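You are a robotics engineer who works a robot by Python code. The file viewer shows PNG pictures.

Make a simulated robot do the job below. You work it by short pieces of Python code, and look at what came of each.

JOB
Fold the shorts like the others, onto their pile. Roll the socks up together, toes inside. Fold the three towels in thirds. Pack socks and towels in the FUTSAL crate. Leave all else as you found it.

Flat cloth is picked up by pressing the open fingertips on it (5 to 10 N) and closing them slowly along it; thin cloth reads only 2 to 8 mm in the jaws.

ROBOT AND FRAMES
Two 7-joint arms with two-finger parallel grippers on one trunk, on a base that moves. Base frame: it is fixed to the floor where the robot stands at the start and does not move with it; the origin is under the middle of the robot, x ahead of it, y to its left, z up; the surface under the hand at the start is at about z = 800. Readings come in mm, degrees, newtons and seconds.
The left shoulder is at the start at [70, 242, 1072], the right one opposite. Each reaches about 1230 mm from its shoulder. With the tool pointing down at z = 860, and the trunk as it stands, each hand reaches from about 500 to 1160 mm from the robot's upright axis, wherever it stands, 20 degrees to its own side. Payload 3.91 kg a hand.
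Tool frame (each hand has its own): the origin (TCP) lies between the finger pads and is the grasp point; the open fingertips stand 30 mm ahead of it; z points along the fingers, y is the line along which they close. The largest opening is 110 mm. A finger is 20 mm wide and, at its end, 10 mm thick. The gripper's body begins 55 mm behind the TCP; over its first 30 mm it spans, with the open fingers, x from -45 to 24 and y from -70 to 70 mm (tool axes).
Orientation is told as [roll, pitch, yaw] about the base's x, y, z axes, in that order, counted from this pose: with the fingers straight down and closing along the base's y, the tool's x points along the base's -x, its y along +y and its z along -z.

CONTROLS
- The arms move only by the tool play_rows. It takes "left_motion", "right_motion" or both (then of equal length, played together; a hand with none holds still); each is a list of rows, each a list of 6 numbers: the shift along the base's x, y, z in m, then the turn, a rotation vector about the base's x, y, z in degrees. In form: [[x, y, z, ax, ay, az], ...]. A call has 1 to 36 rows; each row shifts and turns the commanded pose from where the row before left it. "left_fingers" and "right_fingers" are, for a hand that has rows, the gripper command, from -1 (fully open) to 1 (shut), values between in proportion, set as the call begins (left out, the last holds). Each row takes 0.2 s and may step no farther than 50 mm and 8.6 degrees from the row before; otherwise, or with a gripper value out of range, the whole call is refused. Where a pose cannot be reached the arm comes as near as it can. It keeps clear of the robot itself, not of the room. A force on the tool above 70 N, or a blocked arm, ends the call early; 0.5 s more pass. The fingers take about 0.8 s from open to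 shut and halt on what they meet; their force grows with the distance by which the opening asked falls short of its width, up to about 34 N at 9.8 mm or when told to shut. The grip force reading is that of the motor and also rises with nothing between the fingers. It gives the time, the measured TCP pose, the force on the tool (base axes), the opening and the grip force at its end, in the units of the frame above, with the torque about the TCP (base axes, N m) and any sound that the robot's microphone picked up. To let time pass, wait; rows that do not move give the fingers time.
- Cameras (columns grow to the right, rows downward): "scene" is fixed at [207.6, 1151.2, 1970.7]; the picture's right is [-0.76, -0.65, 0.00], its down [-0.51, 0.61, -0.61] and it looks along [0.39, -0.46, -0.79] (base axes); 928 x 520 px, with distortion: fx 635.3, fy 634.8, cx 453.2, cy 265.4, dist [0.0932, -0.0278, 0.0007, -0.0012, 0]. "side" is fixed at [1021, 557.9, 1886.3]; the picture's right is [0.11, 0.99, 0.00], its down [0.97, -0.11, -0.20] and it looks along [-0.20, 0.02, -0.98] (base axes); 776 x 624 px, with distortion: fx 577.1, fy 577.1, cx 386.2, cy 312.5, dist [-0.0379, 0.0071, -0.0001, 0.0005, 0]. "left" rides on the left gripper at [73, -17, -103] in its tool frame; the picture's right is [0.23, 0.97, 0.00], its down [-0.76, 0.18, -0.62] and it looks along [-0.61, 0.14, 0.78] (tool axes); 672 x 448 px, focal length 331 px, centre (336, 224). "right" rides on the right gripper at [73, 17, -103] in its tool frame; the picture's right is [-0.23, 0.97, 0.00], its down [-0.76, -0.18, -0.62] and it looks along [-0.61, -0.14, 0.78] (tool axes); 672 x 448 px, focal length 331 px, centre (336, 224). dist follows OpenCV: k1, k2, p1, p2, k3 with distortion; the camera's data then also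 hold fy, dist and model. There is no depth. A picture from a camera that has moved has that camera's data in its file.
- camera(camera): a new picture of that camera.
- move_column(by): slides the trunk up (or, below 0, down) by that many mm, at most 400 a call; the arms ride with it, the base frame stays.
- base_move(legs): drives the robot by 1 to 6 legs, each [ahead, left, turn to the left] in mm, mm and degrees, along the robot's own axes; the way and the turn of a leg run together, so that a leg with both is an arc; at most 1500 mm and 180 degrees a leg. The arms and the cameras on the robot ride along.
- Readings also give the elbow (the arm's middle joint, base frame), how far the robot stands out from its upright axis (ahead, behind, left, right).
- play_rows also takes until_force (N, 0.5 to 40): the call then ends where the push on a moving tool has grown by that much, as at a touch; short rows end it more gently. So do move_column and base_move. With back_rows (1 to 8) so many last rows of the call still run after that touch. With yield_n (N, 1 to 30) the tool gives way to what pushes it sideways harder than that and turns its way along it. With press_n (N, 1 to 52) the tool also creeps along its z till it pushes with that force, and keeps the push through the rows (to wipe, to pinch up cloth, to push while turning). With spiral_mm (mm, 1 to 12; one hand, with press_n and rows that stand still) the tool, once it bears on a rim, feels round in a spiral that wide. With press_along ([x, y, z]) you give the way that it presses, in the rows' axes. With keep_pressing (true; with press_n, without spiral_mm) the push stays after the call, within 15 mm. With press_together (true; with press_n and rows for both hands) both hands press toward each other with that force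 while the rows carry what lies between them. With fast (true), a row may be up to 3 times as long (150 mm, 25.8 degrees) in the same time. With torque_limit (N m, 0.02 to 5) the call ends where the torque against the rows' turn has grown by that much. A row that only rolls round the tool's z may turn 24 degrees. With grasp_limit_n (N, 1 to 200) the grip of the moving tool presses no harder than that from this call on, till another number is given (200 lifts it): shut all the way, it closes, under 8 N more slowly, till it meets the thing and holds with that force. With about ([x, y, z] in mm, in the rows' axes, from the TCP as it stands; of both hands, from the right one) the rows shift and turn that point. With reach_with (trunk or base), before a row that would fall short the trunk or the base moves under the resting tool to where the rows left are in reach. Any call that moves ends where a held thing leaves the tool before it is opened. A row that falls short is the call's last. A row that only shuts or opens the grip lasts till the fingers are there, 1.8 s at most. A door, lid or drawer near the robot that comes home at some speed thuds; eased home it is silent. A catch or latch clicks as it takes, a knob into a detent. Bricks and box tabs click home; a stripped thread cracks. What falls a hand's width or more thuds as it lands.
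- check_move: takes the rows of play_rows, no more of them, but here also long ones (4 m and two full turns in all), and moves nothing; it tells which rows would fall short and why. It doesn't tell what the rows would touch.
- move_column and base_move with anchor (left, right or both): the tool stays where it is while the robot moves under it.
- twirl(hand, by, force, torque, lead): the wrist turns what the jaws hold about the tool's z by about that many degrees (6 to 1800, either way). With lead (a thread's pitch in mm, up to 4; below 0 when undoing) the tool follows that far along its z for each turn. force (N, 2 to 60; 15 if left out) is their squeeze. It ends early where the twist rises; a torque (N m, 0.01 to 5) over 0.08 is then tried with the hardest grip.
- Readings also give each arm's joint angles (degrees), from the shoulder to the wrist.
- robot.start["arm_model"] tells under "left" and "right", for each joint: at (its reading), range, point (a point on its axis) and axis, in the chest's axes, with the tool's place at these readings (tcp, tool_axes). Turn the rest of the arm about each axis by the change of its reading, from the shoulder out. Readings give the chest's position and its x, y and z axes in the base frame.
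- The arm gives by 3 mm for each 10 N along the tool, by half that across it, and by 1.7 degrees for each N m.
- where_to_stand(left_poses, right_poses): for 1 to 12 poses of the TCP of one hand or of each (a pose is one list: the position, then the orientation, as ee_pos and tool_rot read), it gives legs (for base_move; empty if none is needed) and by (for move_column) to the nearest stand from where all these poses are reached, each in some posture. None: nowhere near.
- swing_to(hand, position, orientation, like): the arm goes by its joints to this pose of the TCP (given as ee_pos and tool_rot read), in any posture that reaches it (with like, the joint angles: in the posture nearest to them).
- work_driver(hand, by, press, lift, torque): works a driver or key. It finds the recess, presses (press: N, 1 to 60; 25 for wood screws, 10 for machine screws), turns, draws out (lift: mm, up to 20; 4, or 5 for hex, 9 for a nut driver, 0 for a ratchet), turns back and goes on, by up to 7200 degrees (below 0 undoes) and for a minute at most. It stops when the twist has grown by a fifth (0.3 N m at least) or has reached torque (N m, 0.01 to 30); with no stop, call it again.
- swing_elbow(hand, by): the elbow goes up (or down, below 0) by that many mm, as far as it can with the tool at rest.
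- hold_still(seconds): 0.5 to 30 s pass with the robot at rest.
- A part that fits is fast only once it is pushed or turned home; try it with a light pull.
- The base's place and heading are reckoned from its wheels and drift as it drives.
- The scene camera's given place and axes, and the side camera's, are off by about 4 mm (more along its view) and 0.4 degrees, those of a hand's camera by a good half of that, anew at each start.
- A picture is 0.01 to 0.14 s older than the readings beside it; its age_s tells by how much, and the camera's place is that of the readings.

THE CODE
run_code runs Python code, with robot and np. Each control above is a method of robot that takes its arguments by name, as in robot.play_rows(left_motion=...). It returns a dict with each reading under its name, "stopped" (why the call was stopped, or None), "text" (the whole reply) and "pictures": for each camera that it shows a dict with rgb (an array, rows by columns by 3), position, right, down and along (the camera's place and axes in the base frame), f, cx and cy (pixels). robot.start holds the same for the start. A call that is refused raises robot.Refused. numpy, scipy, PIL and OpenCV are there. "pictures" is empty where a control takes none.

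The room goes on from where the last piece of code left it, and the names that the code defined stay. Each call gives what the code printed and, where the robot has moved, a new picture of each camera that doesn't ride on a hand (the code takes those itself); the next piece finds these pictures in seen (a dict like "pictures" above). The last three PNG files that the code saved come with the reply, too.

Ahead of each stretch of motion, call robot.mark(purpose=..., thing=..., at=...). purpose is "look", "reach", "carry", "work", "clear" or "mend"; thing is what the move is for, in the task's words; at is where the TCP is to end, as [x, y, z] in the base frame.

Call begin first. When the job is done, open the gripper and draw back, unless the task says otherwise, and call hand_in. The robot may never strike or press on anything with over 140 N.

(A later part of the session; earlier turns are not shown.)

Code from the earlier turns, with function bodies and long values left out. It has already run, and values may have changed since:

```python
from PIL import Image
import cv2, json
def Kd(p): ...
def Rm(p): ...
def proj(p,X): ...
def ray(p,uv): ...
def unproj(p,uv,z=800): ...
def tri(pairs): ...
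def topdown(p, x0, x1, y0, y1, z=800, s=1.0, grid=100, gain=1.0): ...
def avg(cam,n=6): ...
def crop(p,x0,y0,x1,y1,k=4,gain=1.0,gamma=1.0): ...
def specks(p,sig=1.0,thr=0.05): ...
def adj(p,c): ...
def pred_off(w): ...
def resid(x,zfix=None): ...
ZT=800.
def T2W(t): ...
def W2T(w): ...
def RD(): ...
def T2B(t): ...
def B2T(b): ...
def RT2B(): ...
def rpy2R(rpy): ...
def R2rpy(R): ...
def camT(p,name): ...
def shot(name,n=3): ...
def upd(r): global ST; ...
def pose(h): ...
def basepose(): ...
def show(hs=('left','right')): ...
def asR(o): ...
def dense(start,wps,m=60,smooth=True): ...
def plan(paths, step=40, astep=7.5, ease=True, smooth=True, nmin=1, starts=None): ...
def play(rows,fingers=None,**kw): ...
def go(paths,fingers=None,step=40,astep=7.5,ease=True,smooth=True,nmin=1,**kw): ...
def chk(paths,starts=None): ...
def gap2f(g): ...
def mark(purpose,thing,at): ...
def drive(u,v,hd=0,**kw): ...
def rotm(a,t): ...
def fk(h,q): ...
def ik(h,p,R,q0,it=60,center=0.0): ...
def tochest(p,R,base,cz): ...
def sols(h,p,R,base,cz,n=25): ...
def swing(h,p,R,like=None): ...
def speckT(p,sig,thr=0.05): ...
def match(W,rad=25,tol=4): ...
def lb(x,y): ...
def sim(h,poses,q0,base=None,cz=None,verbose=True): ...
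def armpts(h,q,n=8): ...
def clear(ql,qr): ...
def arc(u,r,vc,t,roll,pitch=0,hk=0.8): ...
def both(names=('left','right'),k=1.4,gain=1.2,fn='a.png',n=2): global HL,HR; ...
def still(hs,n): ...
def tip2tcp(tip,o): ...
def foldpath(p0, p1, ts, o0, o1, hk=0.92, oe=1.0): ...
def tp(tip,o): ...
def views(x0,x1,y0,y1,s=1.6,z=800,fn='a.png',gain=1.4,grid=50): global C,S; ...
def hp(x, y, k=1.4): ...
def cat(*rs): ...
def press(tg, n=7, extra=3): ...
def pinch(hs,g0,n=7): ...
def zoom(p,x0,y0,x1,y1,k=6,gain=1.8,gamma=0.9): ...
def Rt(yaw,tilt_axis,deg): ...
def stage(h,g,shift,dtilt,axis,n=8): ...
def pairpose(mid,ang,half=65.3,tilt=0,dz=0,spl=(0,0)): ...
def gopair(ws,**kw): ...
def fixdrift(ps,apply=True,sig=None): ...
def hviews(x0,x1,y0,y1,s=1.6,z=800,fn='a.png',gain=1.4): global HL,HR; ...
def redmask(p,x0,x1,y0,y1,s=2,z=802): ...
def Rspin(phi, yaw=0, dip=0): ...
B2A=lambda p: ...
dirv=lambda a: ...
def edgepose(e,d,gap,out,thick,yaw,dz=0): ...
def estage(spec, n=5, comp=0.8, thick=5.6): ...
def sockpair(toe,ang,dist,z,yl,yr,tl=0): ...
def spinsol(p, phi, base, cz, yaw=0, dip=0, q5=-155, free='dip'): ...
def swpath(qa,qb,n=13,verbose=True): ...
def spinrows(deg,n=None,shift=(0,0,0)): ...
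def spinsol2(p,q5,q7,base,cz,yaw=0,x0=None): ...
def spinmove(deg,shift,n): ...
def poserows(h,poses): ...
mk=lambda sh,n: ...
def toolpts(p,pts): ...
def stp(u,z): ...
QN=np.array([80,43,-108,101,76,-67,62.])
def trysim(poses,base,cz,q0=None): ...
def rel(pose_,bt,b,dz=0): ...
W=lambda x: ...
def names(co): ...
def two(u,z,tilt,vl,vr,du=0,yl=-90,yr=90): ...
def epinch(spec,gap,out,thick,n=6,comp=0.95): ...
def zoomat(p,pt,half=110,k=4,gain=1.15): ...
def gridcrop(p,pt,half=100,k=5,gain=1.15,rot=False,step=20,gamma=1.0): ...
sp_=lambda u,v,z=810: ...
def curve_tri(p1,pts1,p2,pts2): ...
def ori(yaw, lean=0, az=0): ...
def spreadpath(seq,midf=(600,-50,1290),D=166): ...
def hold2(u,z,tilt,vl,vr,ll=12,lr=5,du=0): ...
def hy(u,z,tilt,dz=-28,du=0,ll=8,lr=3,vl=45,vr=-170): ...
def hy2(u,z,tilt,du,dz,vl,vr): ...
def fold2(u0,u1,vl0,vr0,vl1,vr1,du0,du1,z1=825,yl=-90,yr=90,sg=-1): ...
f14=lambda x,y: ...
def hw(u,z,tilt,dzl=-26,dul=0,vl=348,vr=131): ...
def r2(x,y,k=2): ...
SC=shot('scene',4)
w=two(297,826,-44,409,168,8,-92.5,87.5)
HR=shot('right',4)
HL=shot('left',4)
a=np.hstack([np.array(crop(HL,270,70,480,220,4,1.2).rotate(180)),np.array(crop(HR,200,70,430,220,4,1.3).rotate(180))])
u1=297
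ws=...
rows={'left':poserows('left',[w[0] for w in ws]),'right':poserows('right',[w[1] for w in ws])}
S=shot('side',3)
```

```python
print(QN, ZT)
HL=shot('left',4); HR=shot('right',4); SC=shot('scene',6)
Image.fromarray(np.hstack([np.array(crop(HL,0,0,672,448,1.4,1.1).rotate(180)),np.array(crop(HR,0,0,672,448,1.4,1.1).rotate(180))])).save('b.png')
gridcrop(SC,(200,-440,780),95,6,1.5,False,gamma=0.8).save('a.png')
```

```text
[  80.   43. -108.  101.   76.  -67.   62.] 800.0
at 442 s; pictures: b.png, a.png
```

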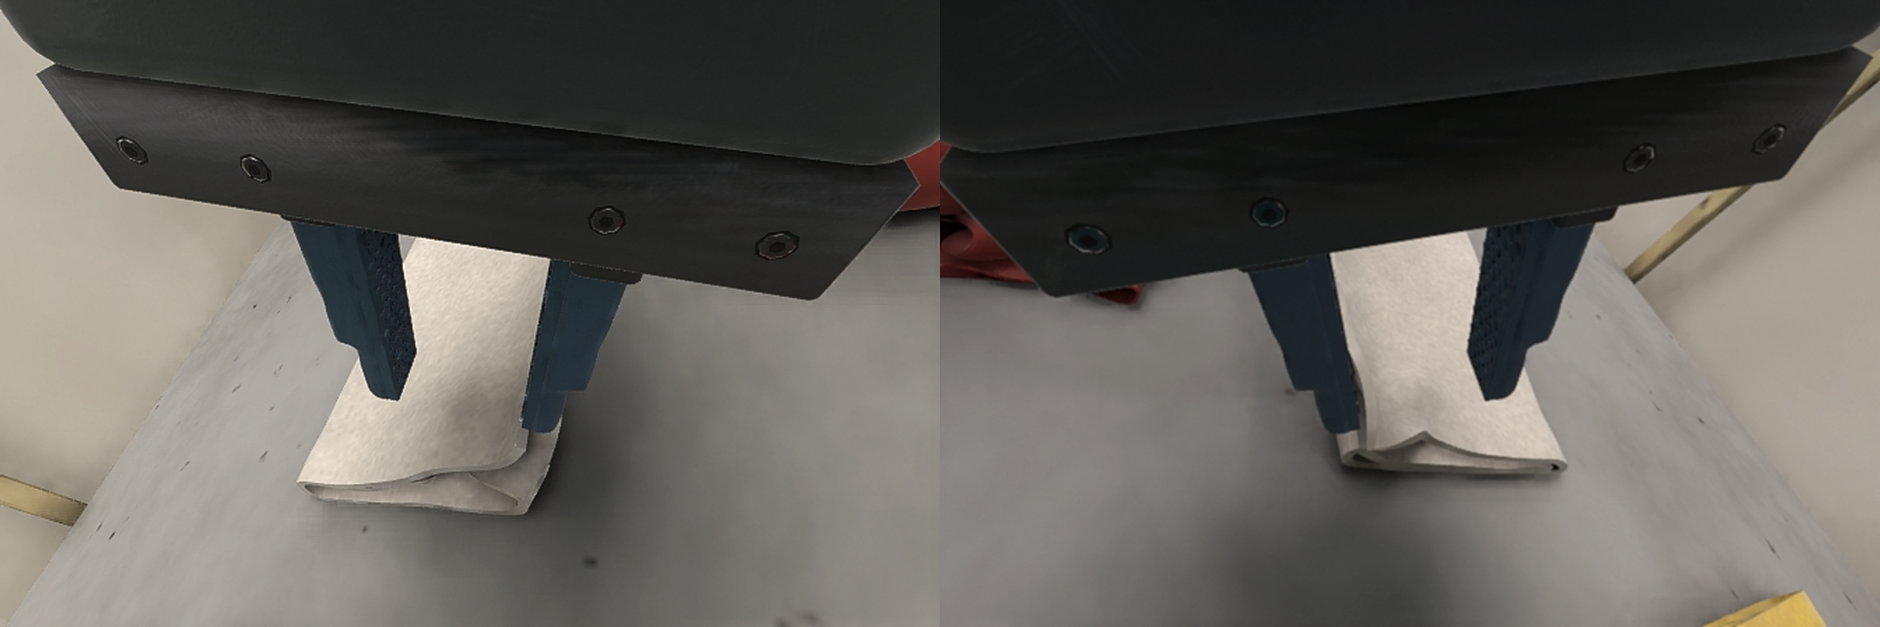

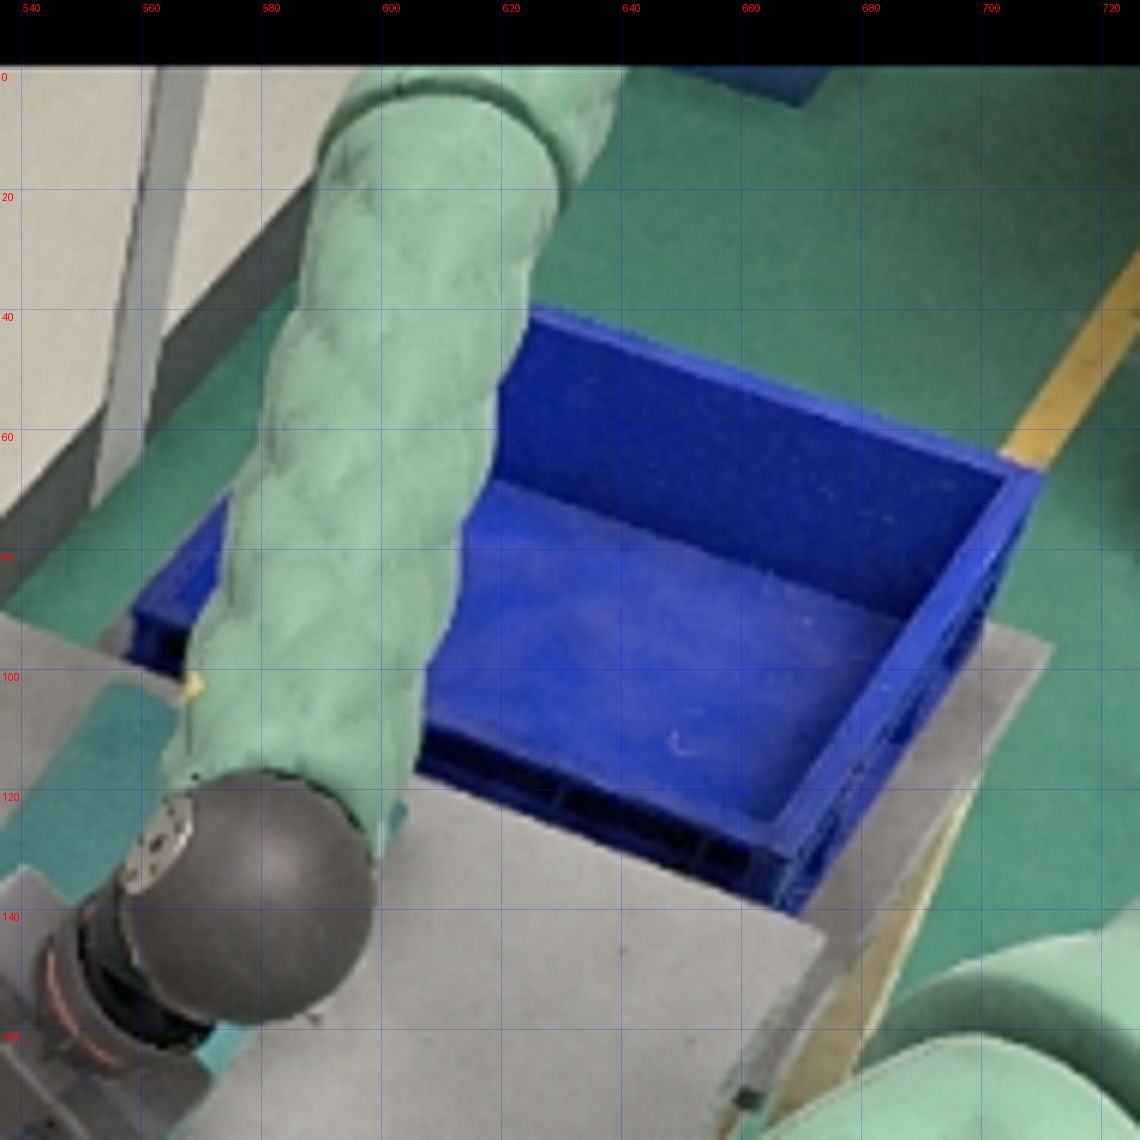

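```python
def pr(u,vc,z,tilt,half=85,ang=0):
    return pairpose([u,vc,z],ang,half,tilt)
P=[pr(390,-20,1000,0),pr(480,-440,1000,0),pr(335,-440,870,0),pr(200,-440,730,-28),pr(200,-440,880,-10),pr(200,-70,805,-8),pr(425,-60,805,-8),pr(540,-60,990,0)]
for base,cz in (((-400,-200,0),1300),((-400,-200,0),1359),((-370,-130,-10),1359)):
    print(base,cz)
    trysim(P,np.array(base,float),cz)
```

```text
(-400, -200, 0) 1300
l [ 390   65 1030] q [ 88  50 -97 101  88 -82 -38] err 0.0 0.0 margin 33 j 6 elb [ 441.  626. 1289.]
l [ 480 -355 1030] q [ 86   7 -94  69  88 -85 -28] err 0.0 0.0 margin 30 j 2 elb [ 603.  263. 1268.]
l [ 335 -355  900] q [ 78  12 -98  88  79 -79 -12] err 0.0 0.0 margin 35 j 2 elb [ 587.  312. 1188.]
l [ 186 -355  756] q [  65   12 -108  105   32  -82   17] err 0.1 0.0 margin 33 j 6 elb [ 545.  316. 1067.]
l [ 195 -355  910] q [ 75  14 -98 110  63 -85   9] err 0.0 0.0 margin 30 j 6 elb [ 578.  335. 1163.]
l [196  15 835] q [ 68  54 -99 122  56 -73 -15] err 0.0 0.0 margin 22 j 4 elb [ 381.  656. 1168.]
l [421  25 835] q [ 69  43 -91  93  67 -71 -36] err 0.0 0.0 margin 44 j 6 elb [ 457.  579. 1153.]
l [ 540   25 1020] q [ 82  35 -88  75  85 -86 -49] err 0.0 0.0 margin 29 j 6 elb [ 524.  517. 1246.]
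r [ 390 -105 1030] q [ 88  17 -96  89  88 -83 -18] err 0.0 0.0 margin 32 j 6 elb [ 590. -371. 1280.]
r [ 480 -525 1030] q [ 87  47 -94  86  88 -84 -51] err 0.0 0.0 margin 31 j 6 elb [ 459. -616. 1276.]
r [ 335 -525  900] q [ 75  56 -94 104  78 -77 -40] err 0.0 0.0 margin 38 j 6 elb [ 381. -676. 1211.]
r [ 186 -525  756] q [ 50  66 -93 122  24 -58 -12] err 0.0 0.0 margin 22 j 4 elb [ 258. -724. 1135.]
r [ 195 -525  910] q [ 63  68 -85 127  61 -75 -28] err 0.0 0.0 margin 17 j 4 elb [ 272. -735. 1195.]
r [ 196 -155  835] q [ 63  27 -93 113  54 -86  -1] err 0.0 0.0 margin 29 j 6 elb [ 507. -456. 1071.]
r [ 421 -145  835] q [ 68  19 -90  84  63 -78 -23] err 0.0 0.0 margin 37 j 6 elb [ 550. -386. 1108.]
r [ 540 -145 1020] q [ 82  12 -87  65  83 -88 -37] err 0.0 0.0 margin 27 j 6 elb [ 595. -324. 1232.]
(-400, -200, 0) 1359
l [ 390   65 1030] q [ 83  49 -97 100  84 -79 -38] err 0.0 0.0 margin 36 j 6 elb [ 444.  622. 1317.]
l [ 480 -355 1030] q [ 82   6 -93  67  85 -83 -28] err 0.0 0.0 margin 29 j 2 elb [ 599.  258. 1285.]
l [ 335 -355  900] q [ 73  11 -97  85  74 -78 -13] err 0.0 0.0 margin 34 j 2 elb [ 576.  306. 1200.]
l [ 186 -355  756] q [  58   12 -106  100   26  -80   13] err 0.1 0.0 margin 35 j 6 elb [ 514.  317. 1072.]
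l [ 195 -355  910] q [ 68  14 -97 107  56 -85   6] err 0.0 0.0 margin 30 j 6 elb [ 556.  337. 1159.]
l [196  15 835] q [ 61  53 -97 118  51 -71 -16] err 0.0 0.0 margin 26 j 4 elb [ 373.  647. 1186.]
l [421  25 835] q [ 63  41 -89  89  64 -69 -37] err 0.0 0.0 margin 46 j 6 elb [ 451.  566. 1173.]
l [ 540   25 1020] q [ 77  34 -86  74  81 -84 -50] err 0.0 0.0 margin 31 j 6 elb [ 522.  510. 1265.]
r [ 390 -105 1030] q [ 84  17 -97  88  84 -81 -18] err 0.0 0.0 margin 34 j 6 elb [ 588. -367. 1299.]
r [ 480 -525 1030] q [ 82  46 -94  85  85 -81 -51] err 0.0 0.0 margin 34 j 6 elb [ 460. -611. 1303.]
r [ 335 -525  900] q [ 69  55 -93 101  74 -74 -41] err 0.0 0.0 margin 41 j 6 elb [ 382. -667. 1238.]
r [ 186 -525  756] q [ 44  63 -91 117  20 -55 -11] err 0.0 0.0 margin 27 j 4 elb [ 258. -711. 1159.]
r [ 195 -525  910] q [ 57  67 -85 124  56 -72 -28] err 0.0 0.0 margin 20 j 4 elb [ 273. -728. 1225.]
r [ 196 -155  835] q [ 56  26 -91 109  48 -85  -4] err 0.0 0.0 margin 30 j 6 elb [ 480. -451. 1081.]
r [ 421 -145  835] q [ 63  18 -87  80  58 -77 -25] err 0.0 0.0 margin 38 j 6 elb [ 533. -374. 1121.]
r [ 540 -145 1020] q [ 77  11 -85  63  78 -87 -38] err 0.0 0.0 margin 28 j 6 elb [ 588. -317. 1246.]
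(-370, -130, -10) 1359
l [ 390   65 1030] q [ 82  59 -97 110  82 -79 -28] err 0.0 0.0 margin 34 j 4 elb [ 371.  682. 1319.]
l [ 480 -355 1030] q [ 82  14 -93  75  84 -83 -19] err 0.0 0.0 margin 32 j 6 elb [ 591.  336. 1287.]
l [ 335 -355  900] q [ 73  17 -97  90  73 -78  -4] err 0.0 0.0 margin 37 j 6 elb [ 567.  359. 1203.]
l [ 186 -355  756] q [  59   13 -107  101   28  -84   22] err 0.1 0.0 margin 31 j 6 elb [ 516.  330. 1079.]
l [ 195 -355  910] q [ 68  17 -98 109  57 -86  15] err 0.0 0.0 margin 29 j 6 elb [ 553.  361. 1166.]
l [196  15 835] q [ 59  58 -99 125  47 -72  -3] err 0.0 0.0 margin 19 j 4 elb [ 336.  676. 1193.]
l [421  25 835] q [ 62  50 -90  99  61 -69 -25] err 0.0 0.0 margin 45 j 4 elb [ 394.  631. 1187.]
l [ 540   25 1020] q [ 76  46 -86  86  81 -84 -39] err 0.0 0.0 margin 31 j 6 elb [ 455.  601. 1270.]
r [ 390 -105 1030] q [ 84  12 -98  90  84 -81 -22] err 0.0 0.0 margin 34 j 6 elb [ 596. -324. 1299.]
r [ 480 -525 1030] q [ 83  39 -94  81  86 -81 -57] err 0.0 0.0 margin 34 j 6 elb [ 505. -554. 1301.]
r [ 335 -525  900] q [ 71  49 -94  98  75 -75 -48] err 0.0 0.0 margin 40 j 6 elb [ 426. -627. 1231.]
r [ 186 -525  756] q [ 46  60 -90 114  24 -52 -22] err 0.0 0.0 margin 30 j 4 elb [ 282. -695. 1149.]
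r [ 195 -525  910] q [ 59  62 -86 121  58 -72 -37] err 0.0 0.0 margin 23 j 4 elb [ 309. -707. 1215.]
r [ 196 -155  835] q [ 56  24 -93 111  47 -85 -10] err 0.0 0.0 margin 30 j 6 elb [ 485. -432. 1075.]
r [ 421 -145  835] q [ 62  13 -89  81  57 -77 -29] err 0.0 0.0 margin 36 j 2 elb [ 538. -335. 1114.]
r [ 540 -145 1020] q [ 77   6 -86  64  78 -87 -42] err 0.0 0.0 margin 28 j 6 elb [ 592. -266. 1245.]
at 442 s; pictures: none, as the robot has not moved
```

```python
print('blue frame leg',unproj(SC,np.array([[736,85],[765,10]]),0).round())
d=dirv(177.5); eL=(265,378); eR=(257,208); G=46
hvL=edgepose(eL,d,G,6,8.4,-92.5,30); hvR=edgepose(eR,d,G,6,8.4,87.5,30)
print(hvL[0],R2rpy(hvL[1]),hvR[0])
mark('reach','white towel (folded, near edge)',hvL[0]-[0,0,30])
gopair([(hvL,hvR)],fingers={'left':gap2f(G),'right':gap2f(G)},step=25,astep=6)
show()
both(k=1.4,gain=1.1,fn='b.png')
ims=[topdown(HL,230,350,330,440,815,5,20,1.1),topdown(HR,230,350,145,255,815,5,20,1.1)]
Image.fromarray(np.hstack([np.array(i) for i in ims])).save('a.png')
```

```text
blue frame leg [[   35. -1764.     0.]
 [  115. -2474.     0.]]
[277.25349014 377.46500107 863.82399917] [  9.08084053   0.         -92.5       ] [269.25349014 207.46500107 863.82399917]
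t 444.1 stopped None base [-3.255e+02  1.281e+02 -2.000e-01] chest z 1358.4
left [278.2 377.6 863.6] [  8.8   0.1 -92.4] F [ 0.3 -0.   0.1] gap 46.2 grip 0.0 q [86, 52, -123, 121, 57, -59, -12] elb [  96.  781. 1314.]
right [269.2 207.4 863.2] [-8.9 -0.1 87.5] F [-0.5 -0.1 -0.9] gap 45.9 grip 0.0 q [71, 21, -105, 110, 56, -78, 9] elb [ 230. -278. 1186.]
at 444 s; pictures: scene, side, b.png, a.png
```

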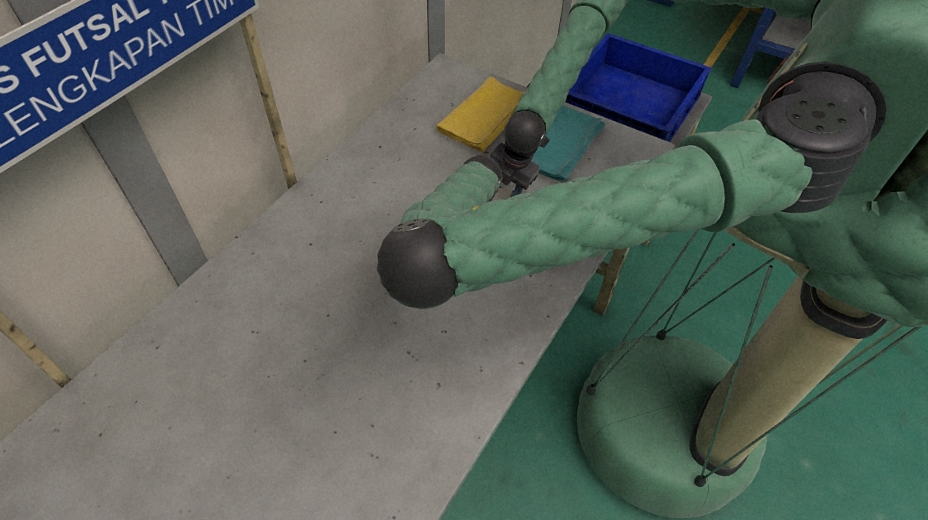

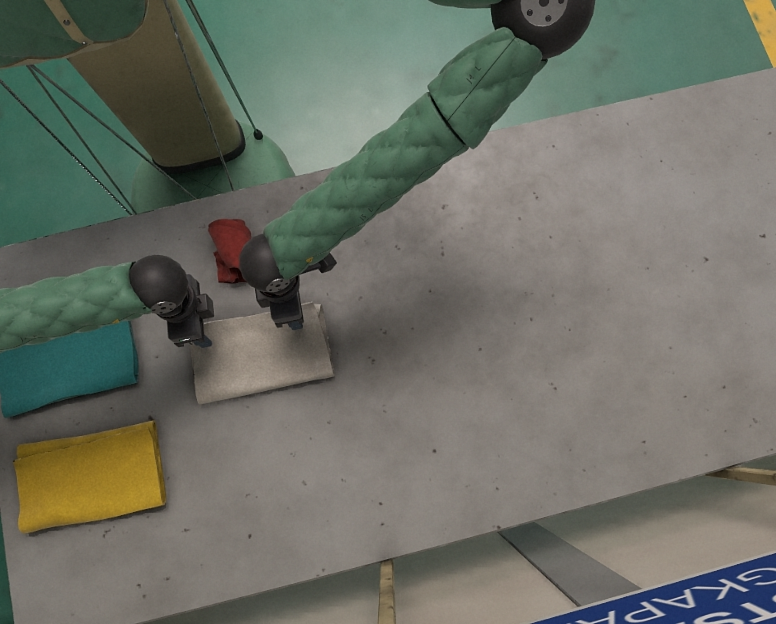

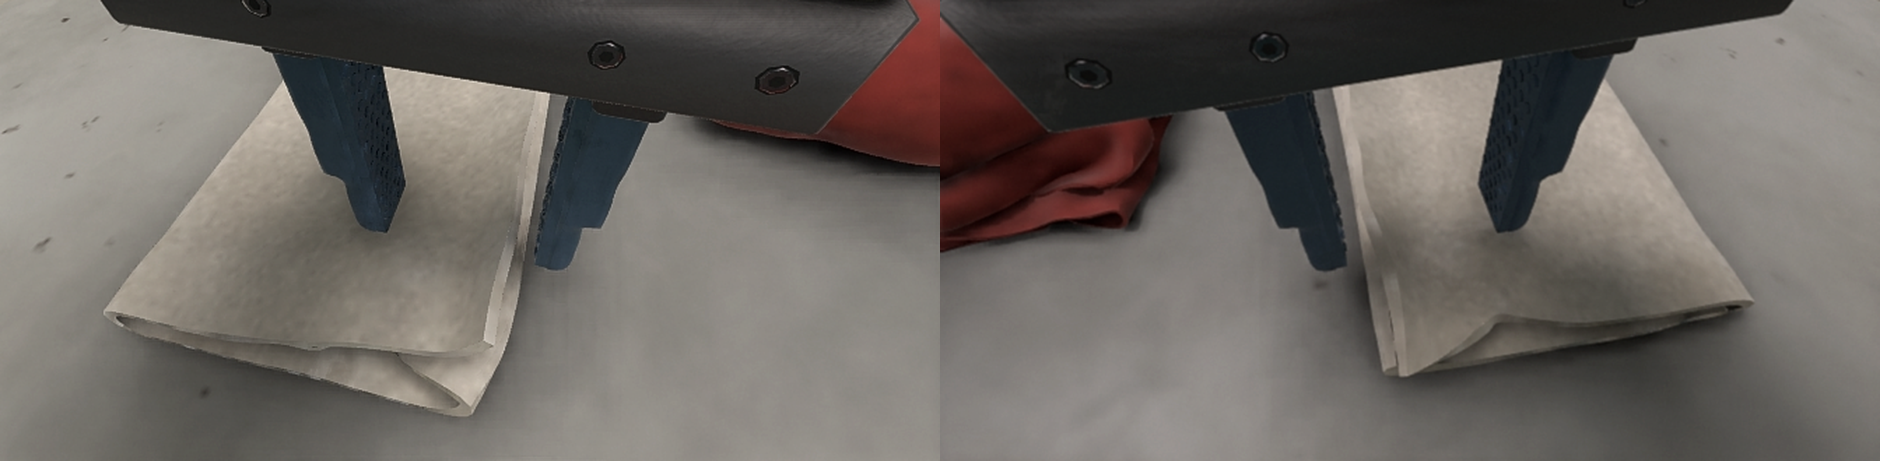

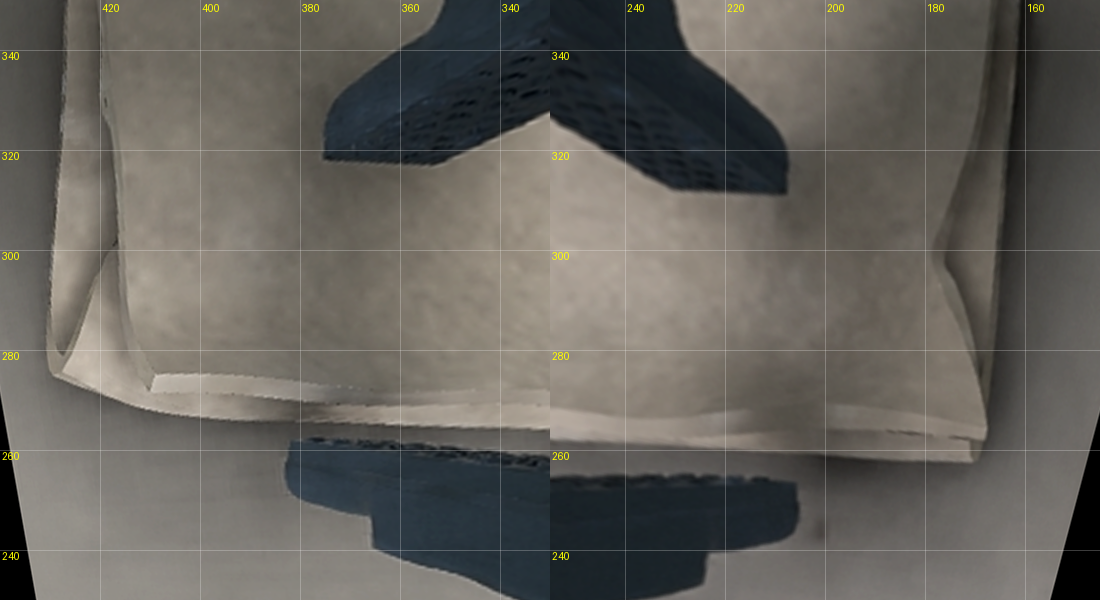

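```python
eL=(264.5,378); eR=(258,208)
mark('reach','white towel (folded, near edge)',edgepose(eL,d,G,6,8.4,-92.5,0)[0])
epinch({'left':(eL,d,-92.5),'right':(eR,d,87.5)},G,6,8.4)
HR=shot('right',4); HL=shot('left',4)
a=np.hstack([np.array(crop(HL,230,30,560,260,2.8,1.3).rotate(180)),np.array(crop(HR,112,30,442,260,2.8,1.3).rotate(180))])
Image.fromarray(a).save('b.png')
S=shot('side',3)
topdown(S,220,460,120,480,810,3,50,1.1).save('a.png')
```

```text
t 445.5 stopped None base [-3.256e+02  1.281e+02 -2.000e-01] chest z 1358.5
left [276.8 377.3 835.2] [  9.4  -0.1 -92.9] F [-1.8  0.1  7. ] gap 46.6 grip 1.0 q [83, 52, -123, 119, 54, -57, -12] elb [  99.  777. 1296.]
right [271.  208.  834.8] [-9.  -0.1 87.5] F [-0.4  1.2  7.2] gap 45.9 grip 0.1 q [70, 21, -105, 108, 54, -76, 8] elb [ 224. -273. 1169.]
t 447.8 stopped None base [-3.256e+02  1.281e+02 -2.000e-01] chest z 1358.5
left [290.6 376.5 837.5] [ 14.6   0.1 -92.6] F [-1.4 -0.7  8.8] gap 8.5 grip 33.9 q [82, 52, -122, 119, 47, -57, -8] elb [  95.  778. 1291.]
right [283.7 207.9 836. ] [-14.6  -0.   87.8] F [-0.5  1.3  5.8] gap 11.5 grip 33.7 q [70, 21, -106, 108, 48, -77, 10] elb [ 227. -272. 1171.]
at 448 s; pictures: scene, side, b.png, a.png
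```

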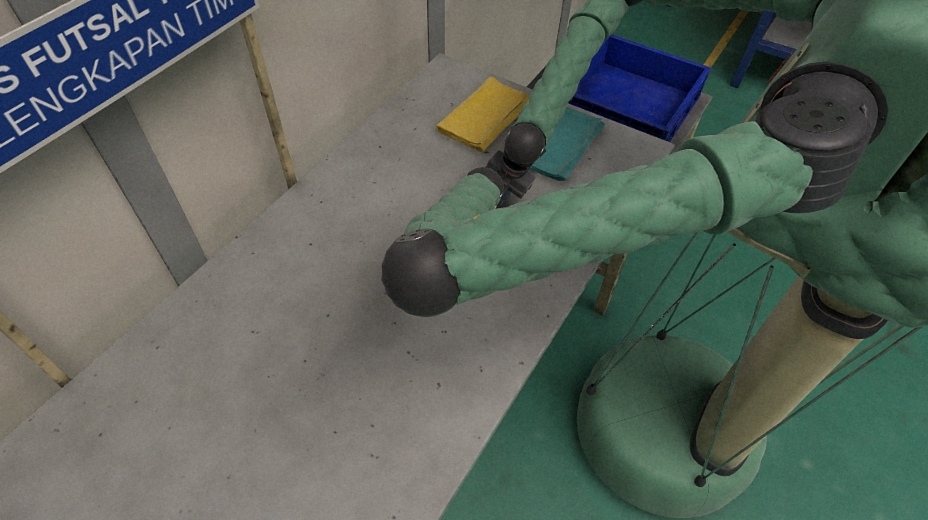

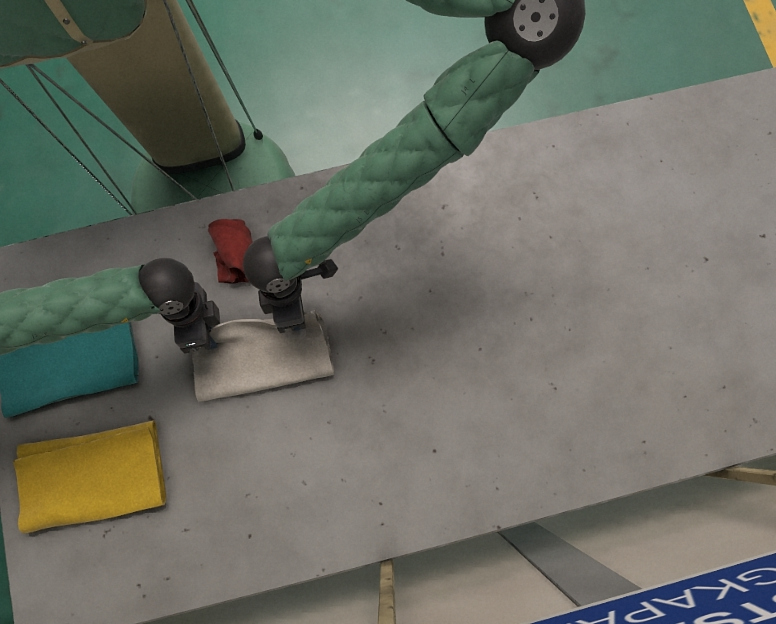

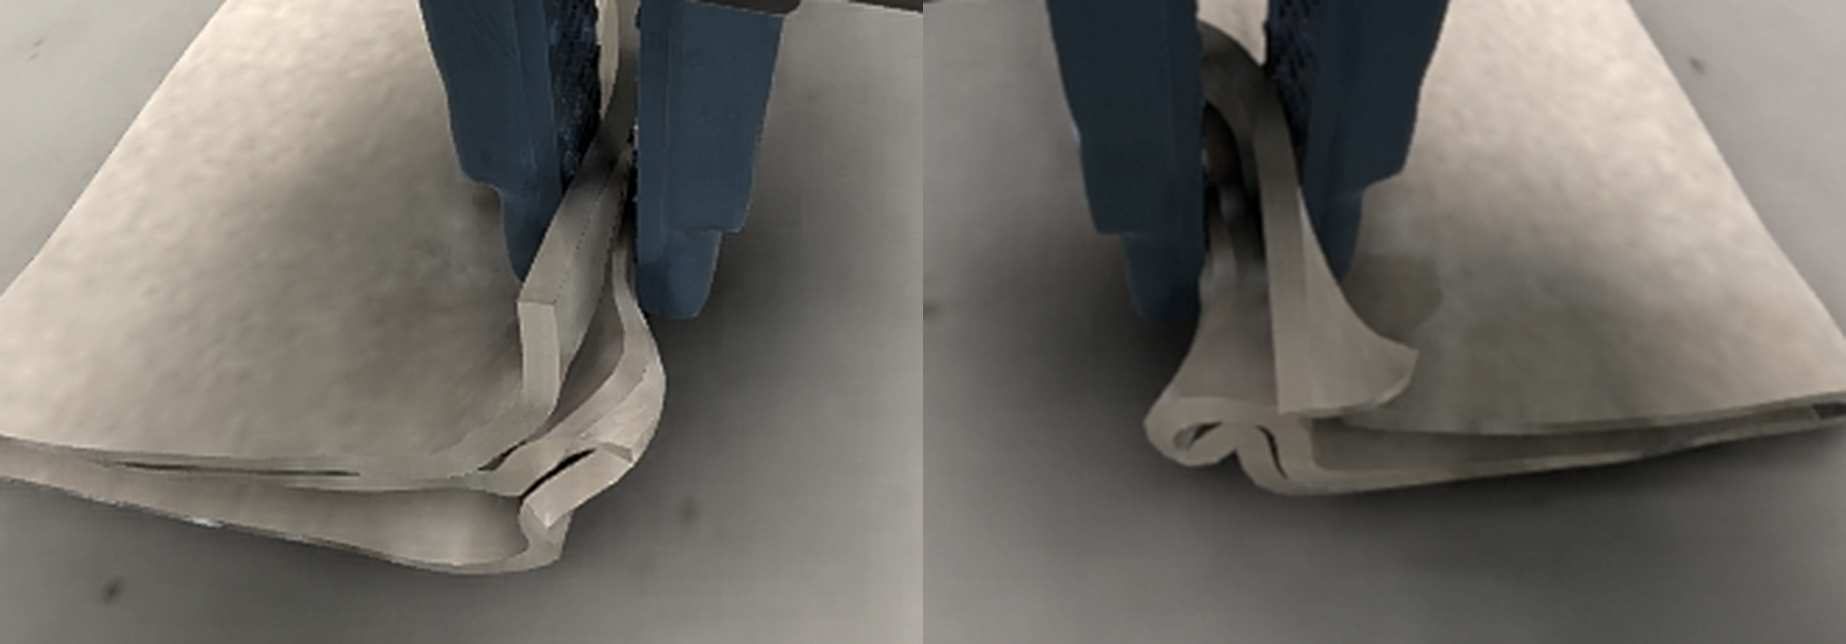

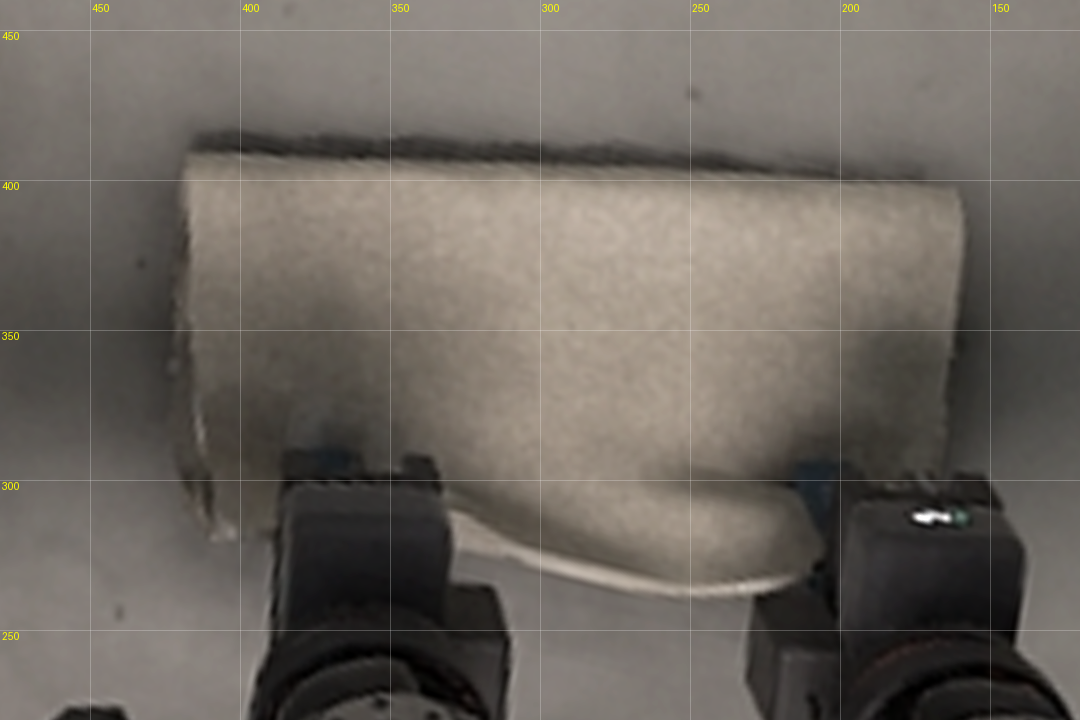

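```python
HALF=84.6
ws=[pairpose([300,292,840],-2.4,HALF,-12),pairpose([328,291,900],-2.2,HALF,-8),pairpose([375,287,955],-1.5,HALF,-3),pairpose([405,270,1010],0,HALF,0)]
mark('carry','white towel (to the FUTSAL crate)',ws[-1][0][0])
gopair(ws,step=30,astep=6)
show()
both(k=1.4,gain=1.1,fn='b.png')
```

```text
t 450.4 stopped None base [-3.256e+02  1.281e+02 -2.000e-01] chest z 1358.6
left [ 404.7  355.6 1037.3] [  0.3  -0.3 -90.3] F [ 0.2 -1.7 -0.2] gap 7.0 grip 28.5 q [98, 48, -114, 110, 88, -70, -29] elb [ 130.  750. 1399.]
right [ 405.4  184.9 1038. ] [ 0.5  0.1 89.6] F [-0.3  1.2 -1.4] gap 10.7 grip 33.2 q [82, 23, -93, 100, 81, -85, -12] elb [ 249. -293. 1285.]
at 451 s; pictures: scene, side, b.png
```

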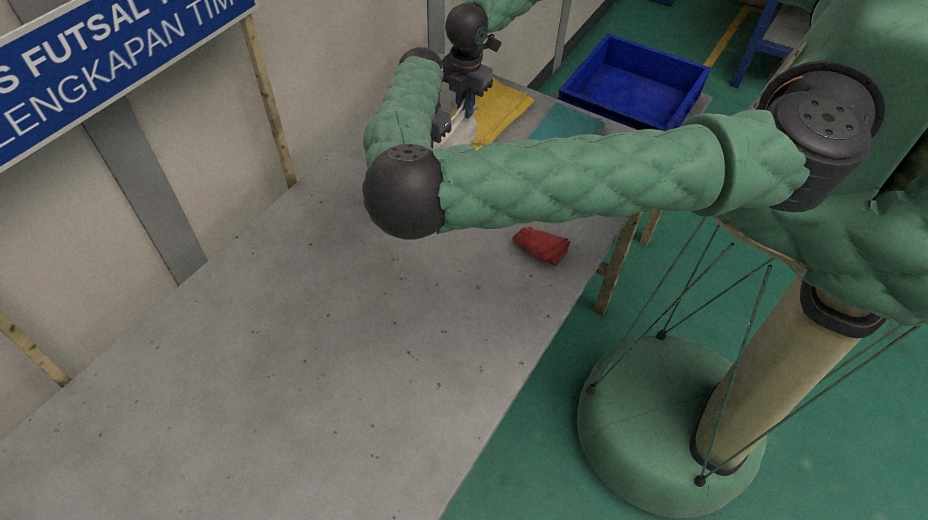

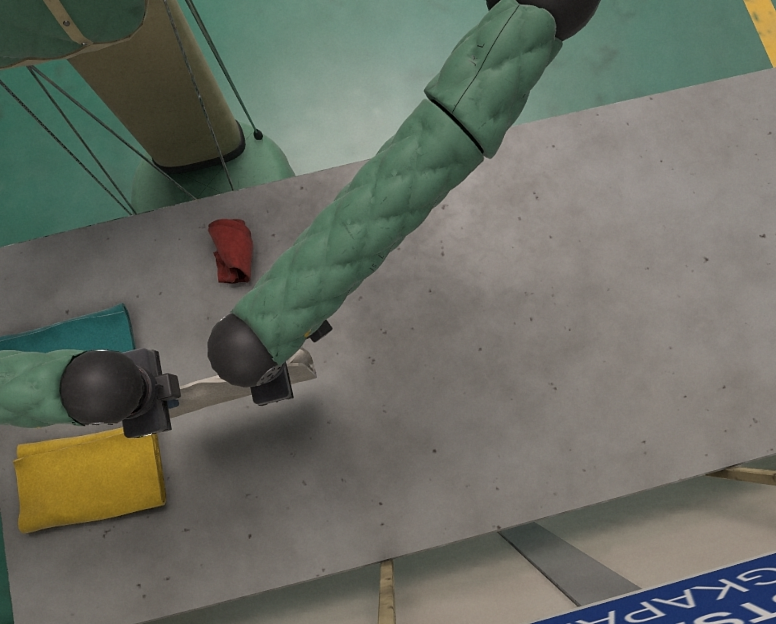

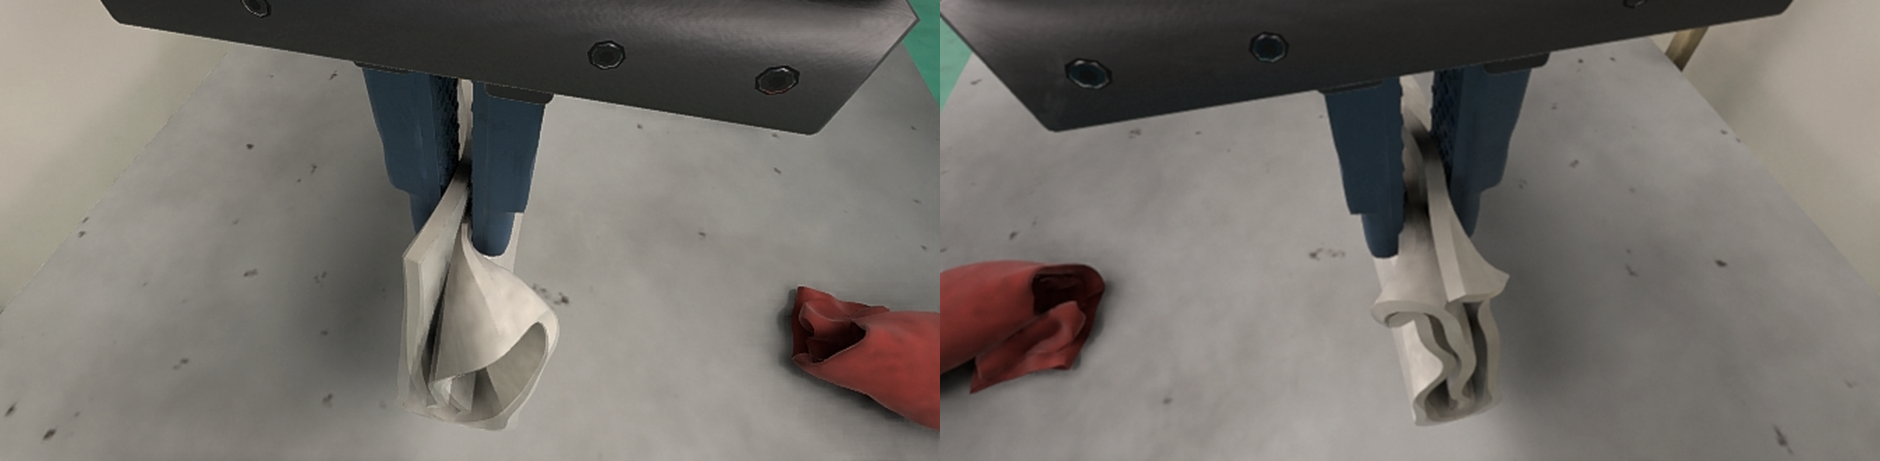

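```python
mark('carry','white towel (to the FUTSAL crate)',[331,57,1038])
r=drive(-400,-175,0)
show()
both(k=1.4,gain=1.1,fn='b.png',n=4)
fixdrift([HL,HR])
show()
```

```text
t 453.9 stopped None base [-398.7 -173.2    0.4] chest z 1358.7
left [ 329.5   56.4 1037.1] [  0.1  -0.3 -90.1] F [ 0.2 -1.5 -0.3] gap 7.0 grip 28.3 q [98, 48, -114, 110, 88, -70, -29] elb [  54.  450. 1399.]
right [ 331.3 -114.  1037.9] [ 0.4  0.1 89.9] F [-0.5  0.9 -1. ] gap 10.7 grip 33.8 q [82, 23, -93, 100, 81, -85, -12] elb [ 177. -593. 1285.]
drift fix [-0.97 -6.19 -0.09] 18 med res 0.94
t 453.9 stopped None base [-4.000e+02 -1.779e+02  3.000e-01] chest z 1358.7
left [ 328.6   50.6 1037.1] [  0.1  -0.3 -90.2] F [ 0.2 -1.5 -0.3] gap 7.0 grip 28.3 q [98, 48, -114, 110, 88, -70, -29] elb [  53.  444. 1399.]
right [ 330.1 -119.9 1037.9] [ 0.4  0.1 89.8] F [-0.5  0.9 -1. ] gap 10.7 grip 33.8 q [82, 23, -93, 100, 81, -85, -12] elb [ 175. -599. 1285.]
at 455 s; pictures: scene, side, b.png
```

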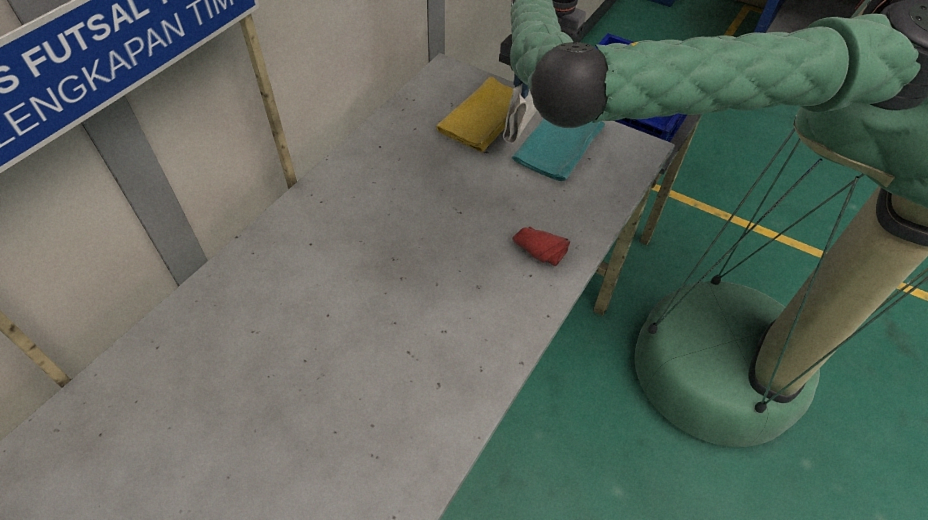

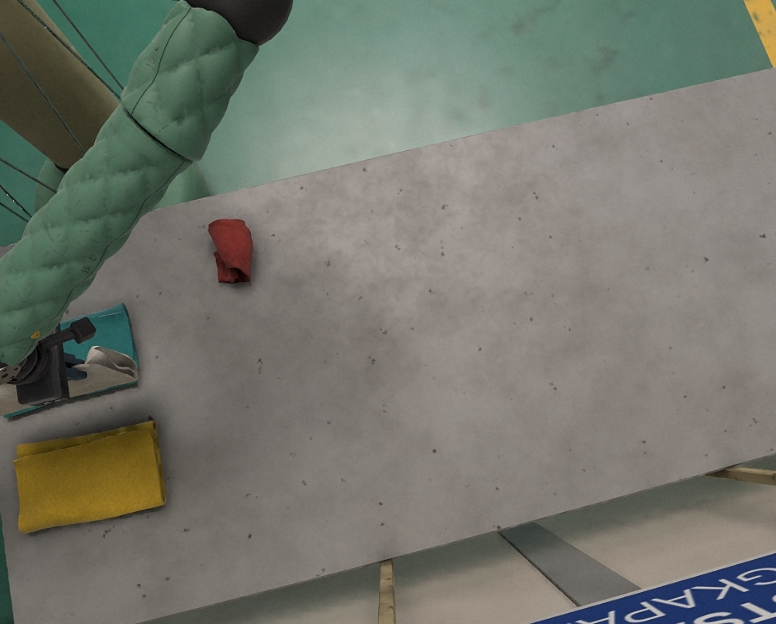

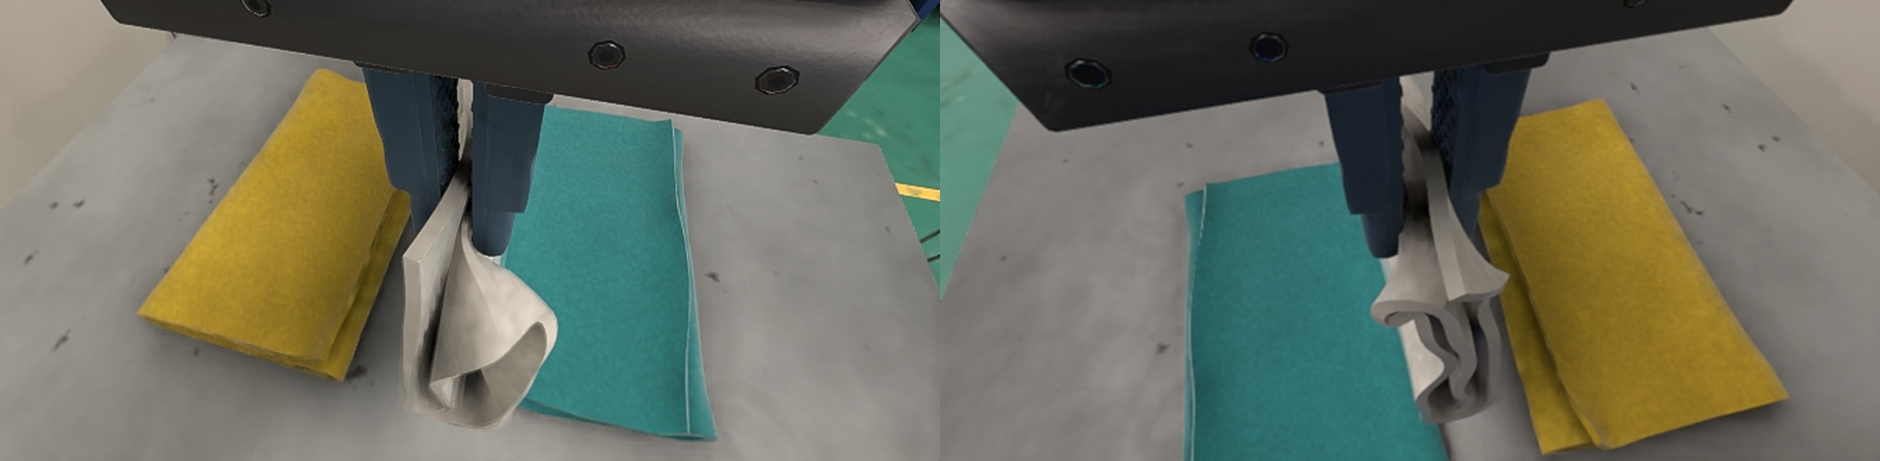

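```python
HL0=camT(HL['raw'],'left'); HR0=camT(HR['raw'],'right')
ws=[pairpose([430,-230,1012],0,HALF,0),pairpose([480,-440,1005],0,HALF,0)]
mark('carry','white towel (to the FUTSAL crate)',ws[-1][0][0])
gopair(ws,step=36,astep=6)
show()
HL=shot('left',5); HR=shot('right',5); HL1,HR1=HL,HR
Image.fromarray(np.hstack([np.array(crop(HL,0,0,672,448,1.4,1.3).rotate(180)),np.array(crop(HR,0,0,672,448,1.4,1.3).rotate(180))])).save('b.png')
```

```text
t 458.7 stopped None base [-4.000e+02 -1.778e+02  3.000e-01] chest z 1359.7
left [ 480.3 -357.1 1034.5] [  0.1   0.  -90.3] F [ 0.4 -0.8 -0.2] gap 7.0 grip 28.9 q [91, 3, -106, 67, 97, -75, -28] elb [ 210.   60. 1359.]
right [ 478.8 -526.  1034.9] [-0.2  0.  89.8] F [-0.6  0.6 -1.2] gap 10.7 grip 33.1 q [82, 48, -92, 86, 85, -82, -52] elb [  53. -799. 1309.]
at 459 s; pictures: scene, side, b.png
```

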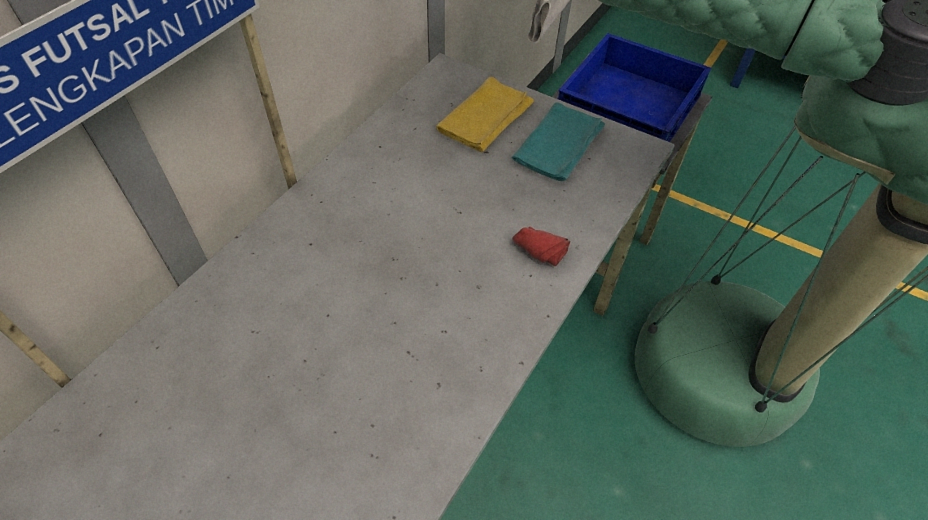

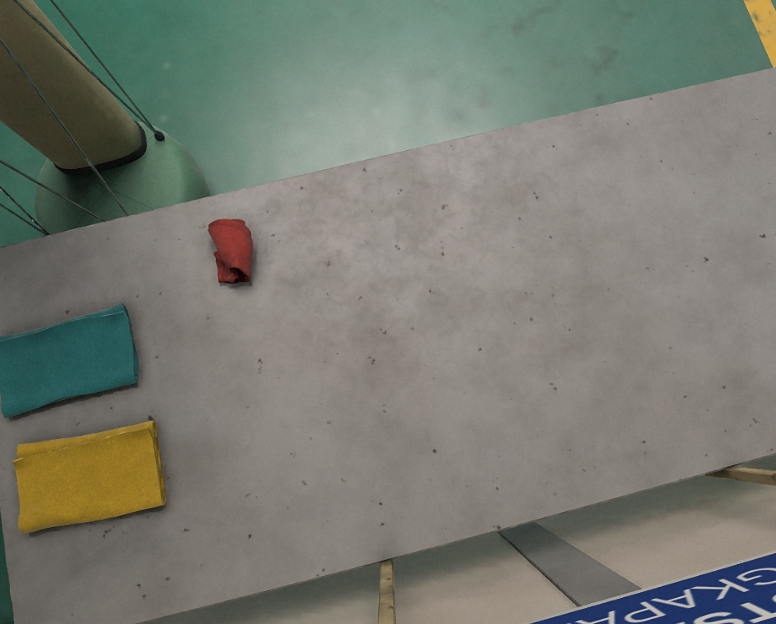

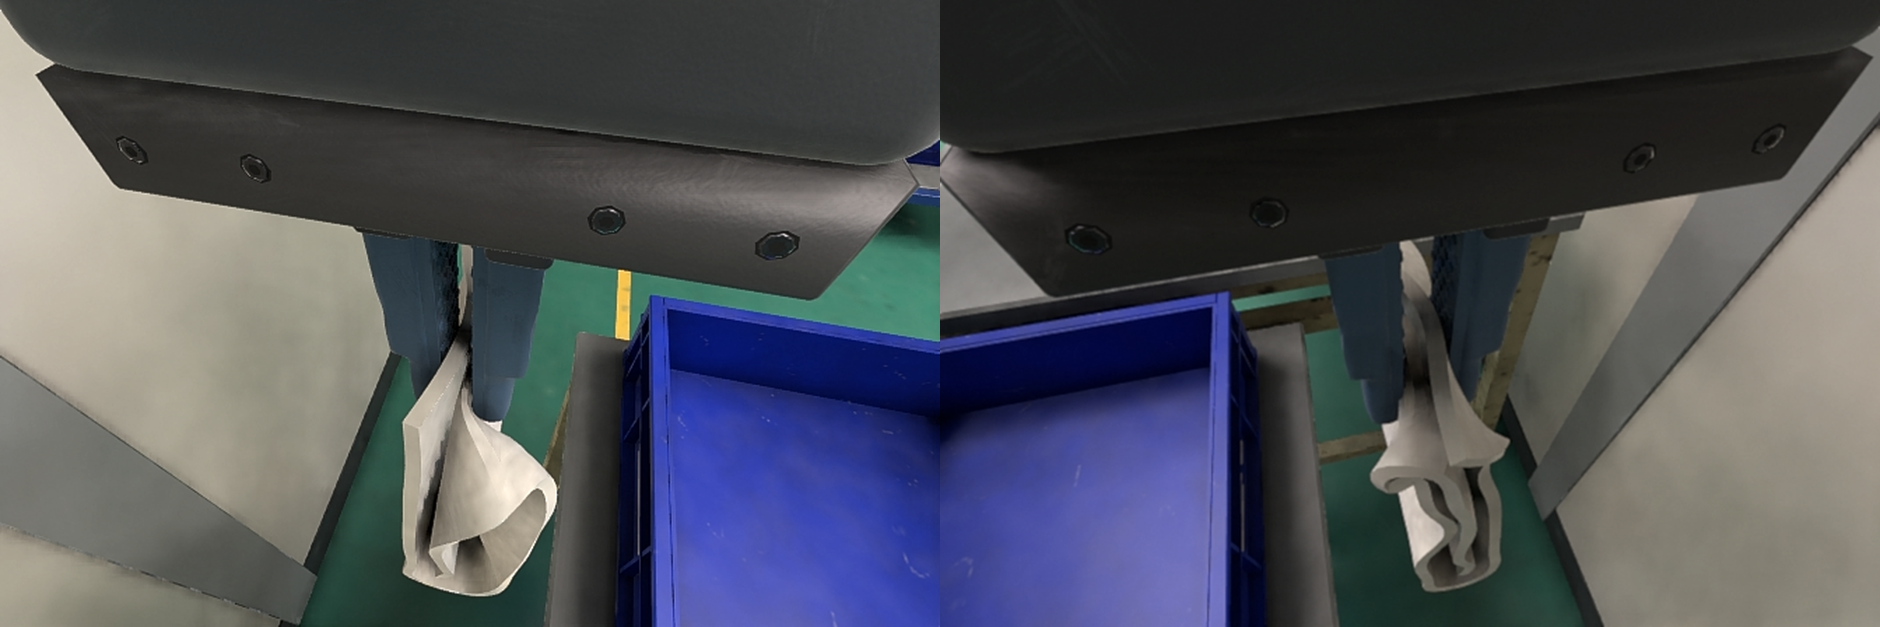

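```python
def wallview(p,u,v0,v1,z0,z1,s=4,gain=2.0):
    vs=np.arange(v0,v1,1/s); zs=np.arange(z1,z0,-1/s)   # seen from +u: right = +v
    Zz,V=np.meshgrid(zs,vs,indexing='ij')
    uv=proj(p,np.stack([np.full(V.size,u),V.ravel(),Zz.ravel()],1))
    uv=np.nan_to_num(uv,nan=-10).astype(np.float32).reshape(V.shape+(2,))
    return np.clip(cv2.remap(p['rgb'],uv[...,0],uv[...,1],cv2.INTER_CUBIC).astype(float)*gain,0,255).astype(np.uint8)
Image.fromarray(np.vstack([wallview(HL,358,-620,-260,690,815),wallview(HR,358,-620,-260,690,815)])).save('c.png')
for z,fn in ((805,'a.png'),(712,'b.png')):
    Image.fromarray(np.hstack([np.array(topdown(p,0,440,-640,-230,z,2,50,1.5)) for p in (HL,HR)])).save(fn)
```

```text
at 459 s; pictures: c.png, a.png, b.png
```

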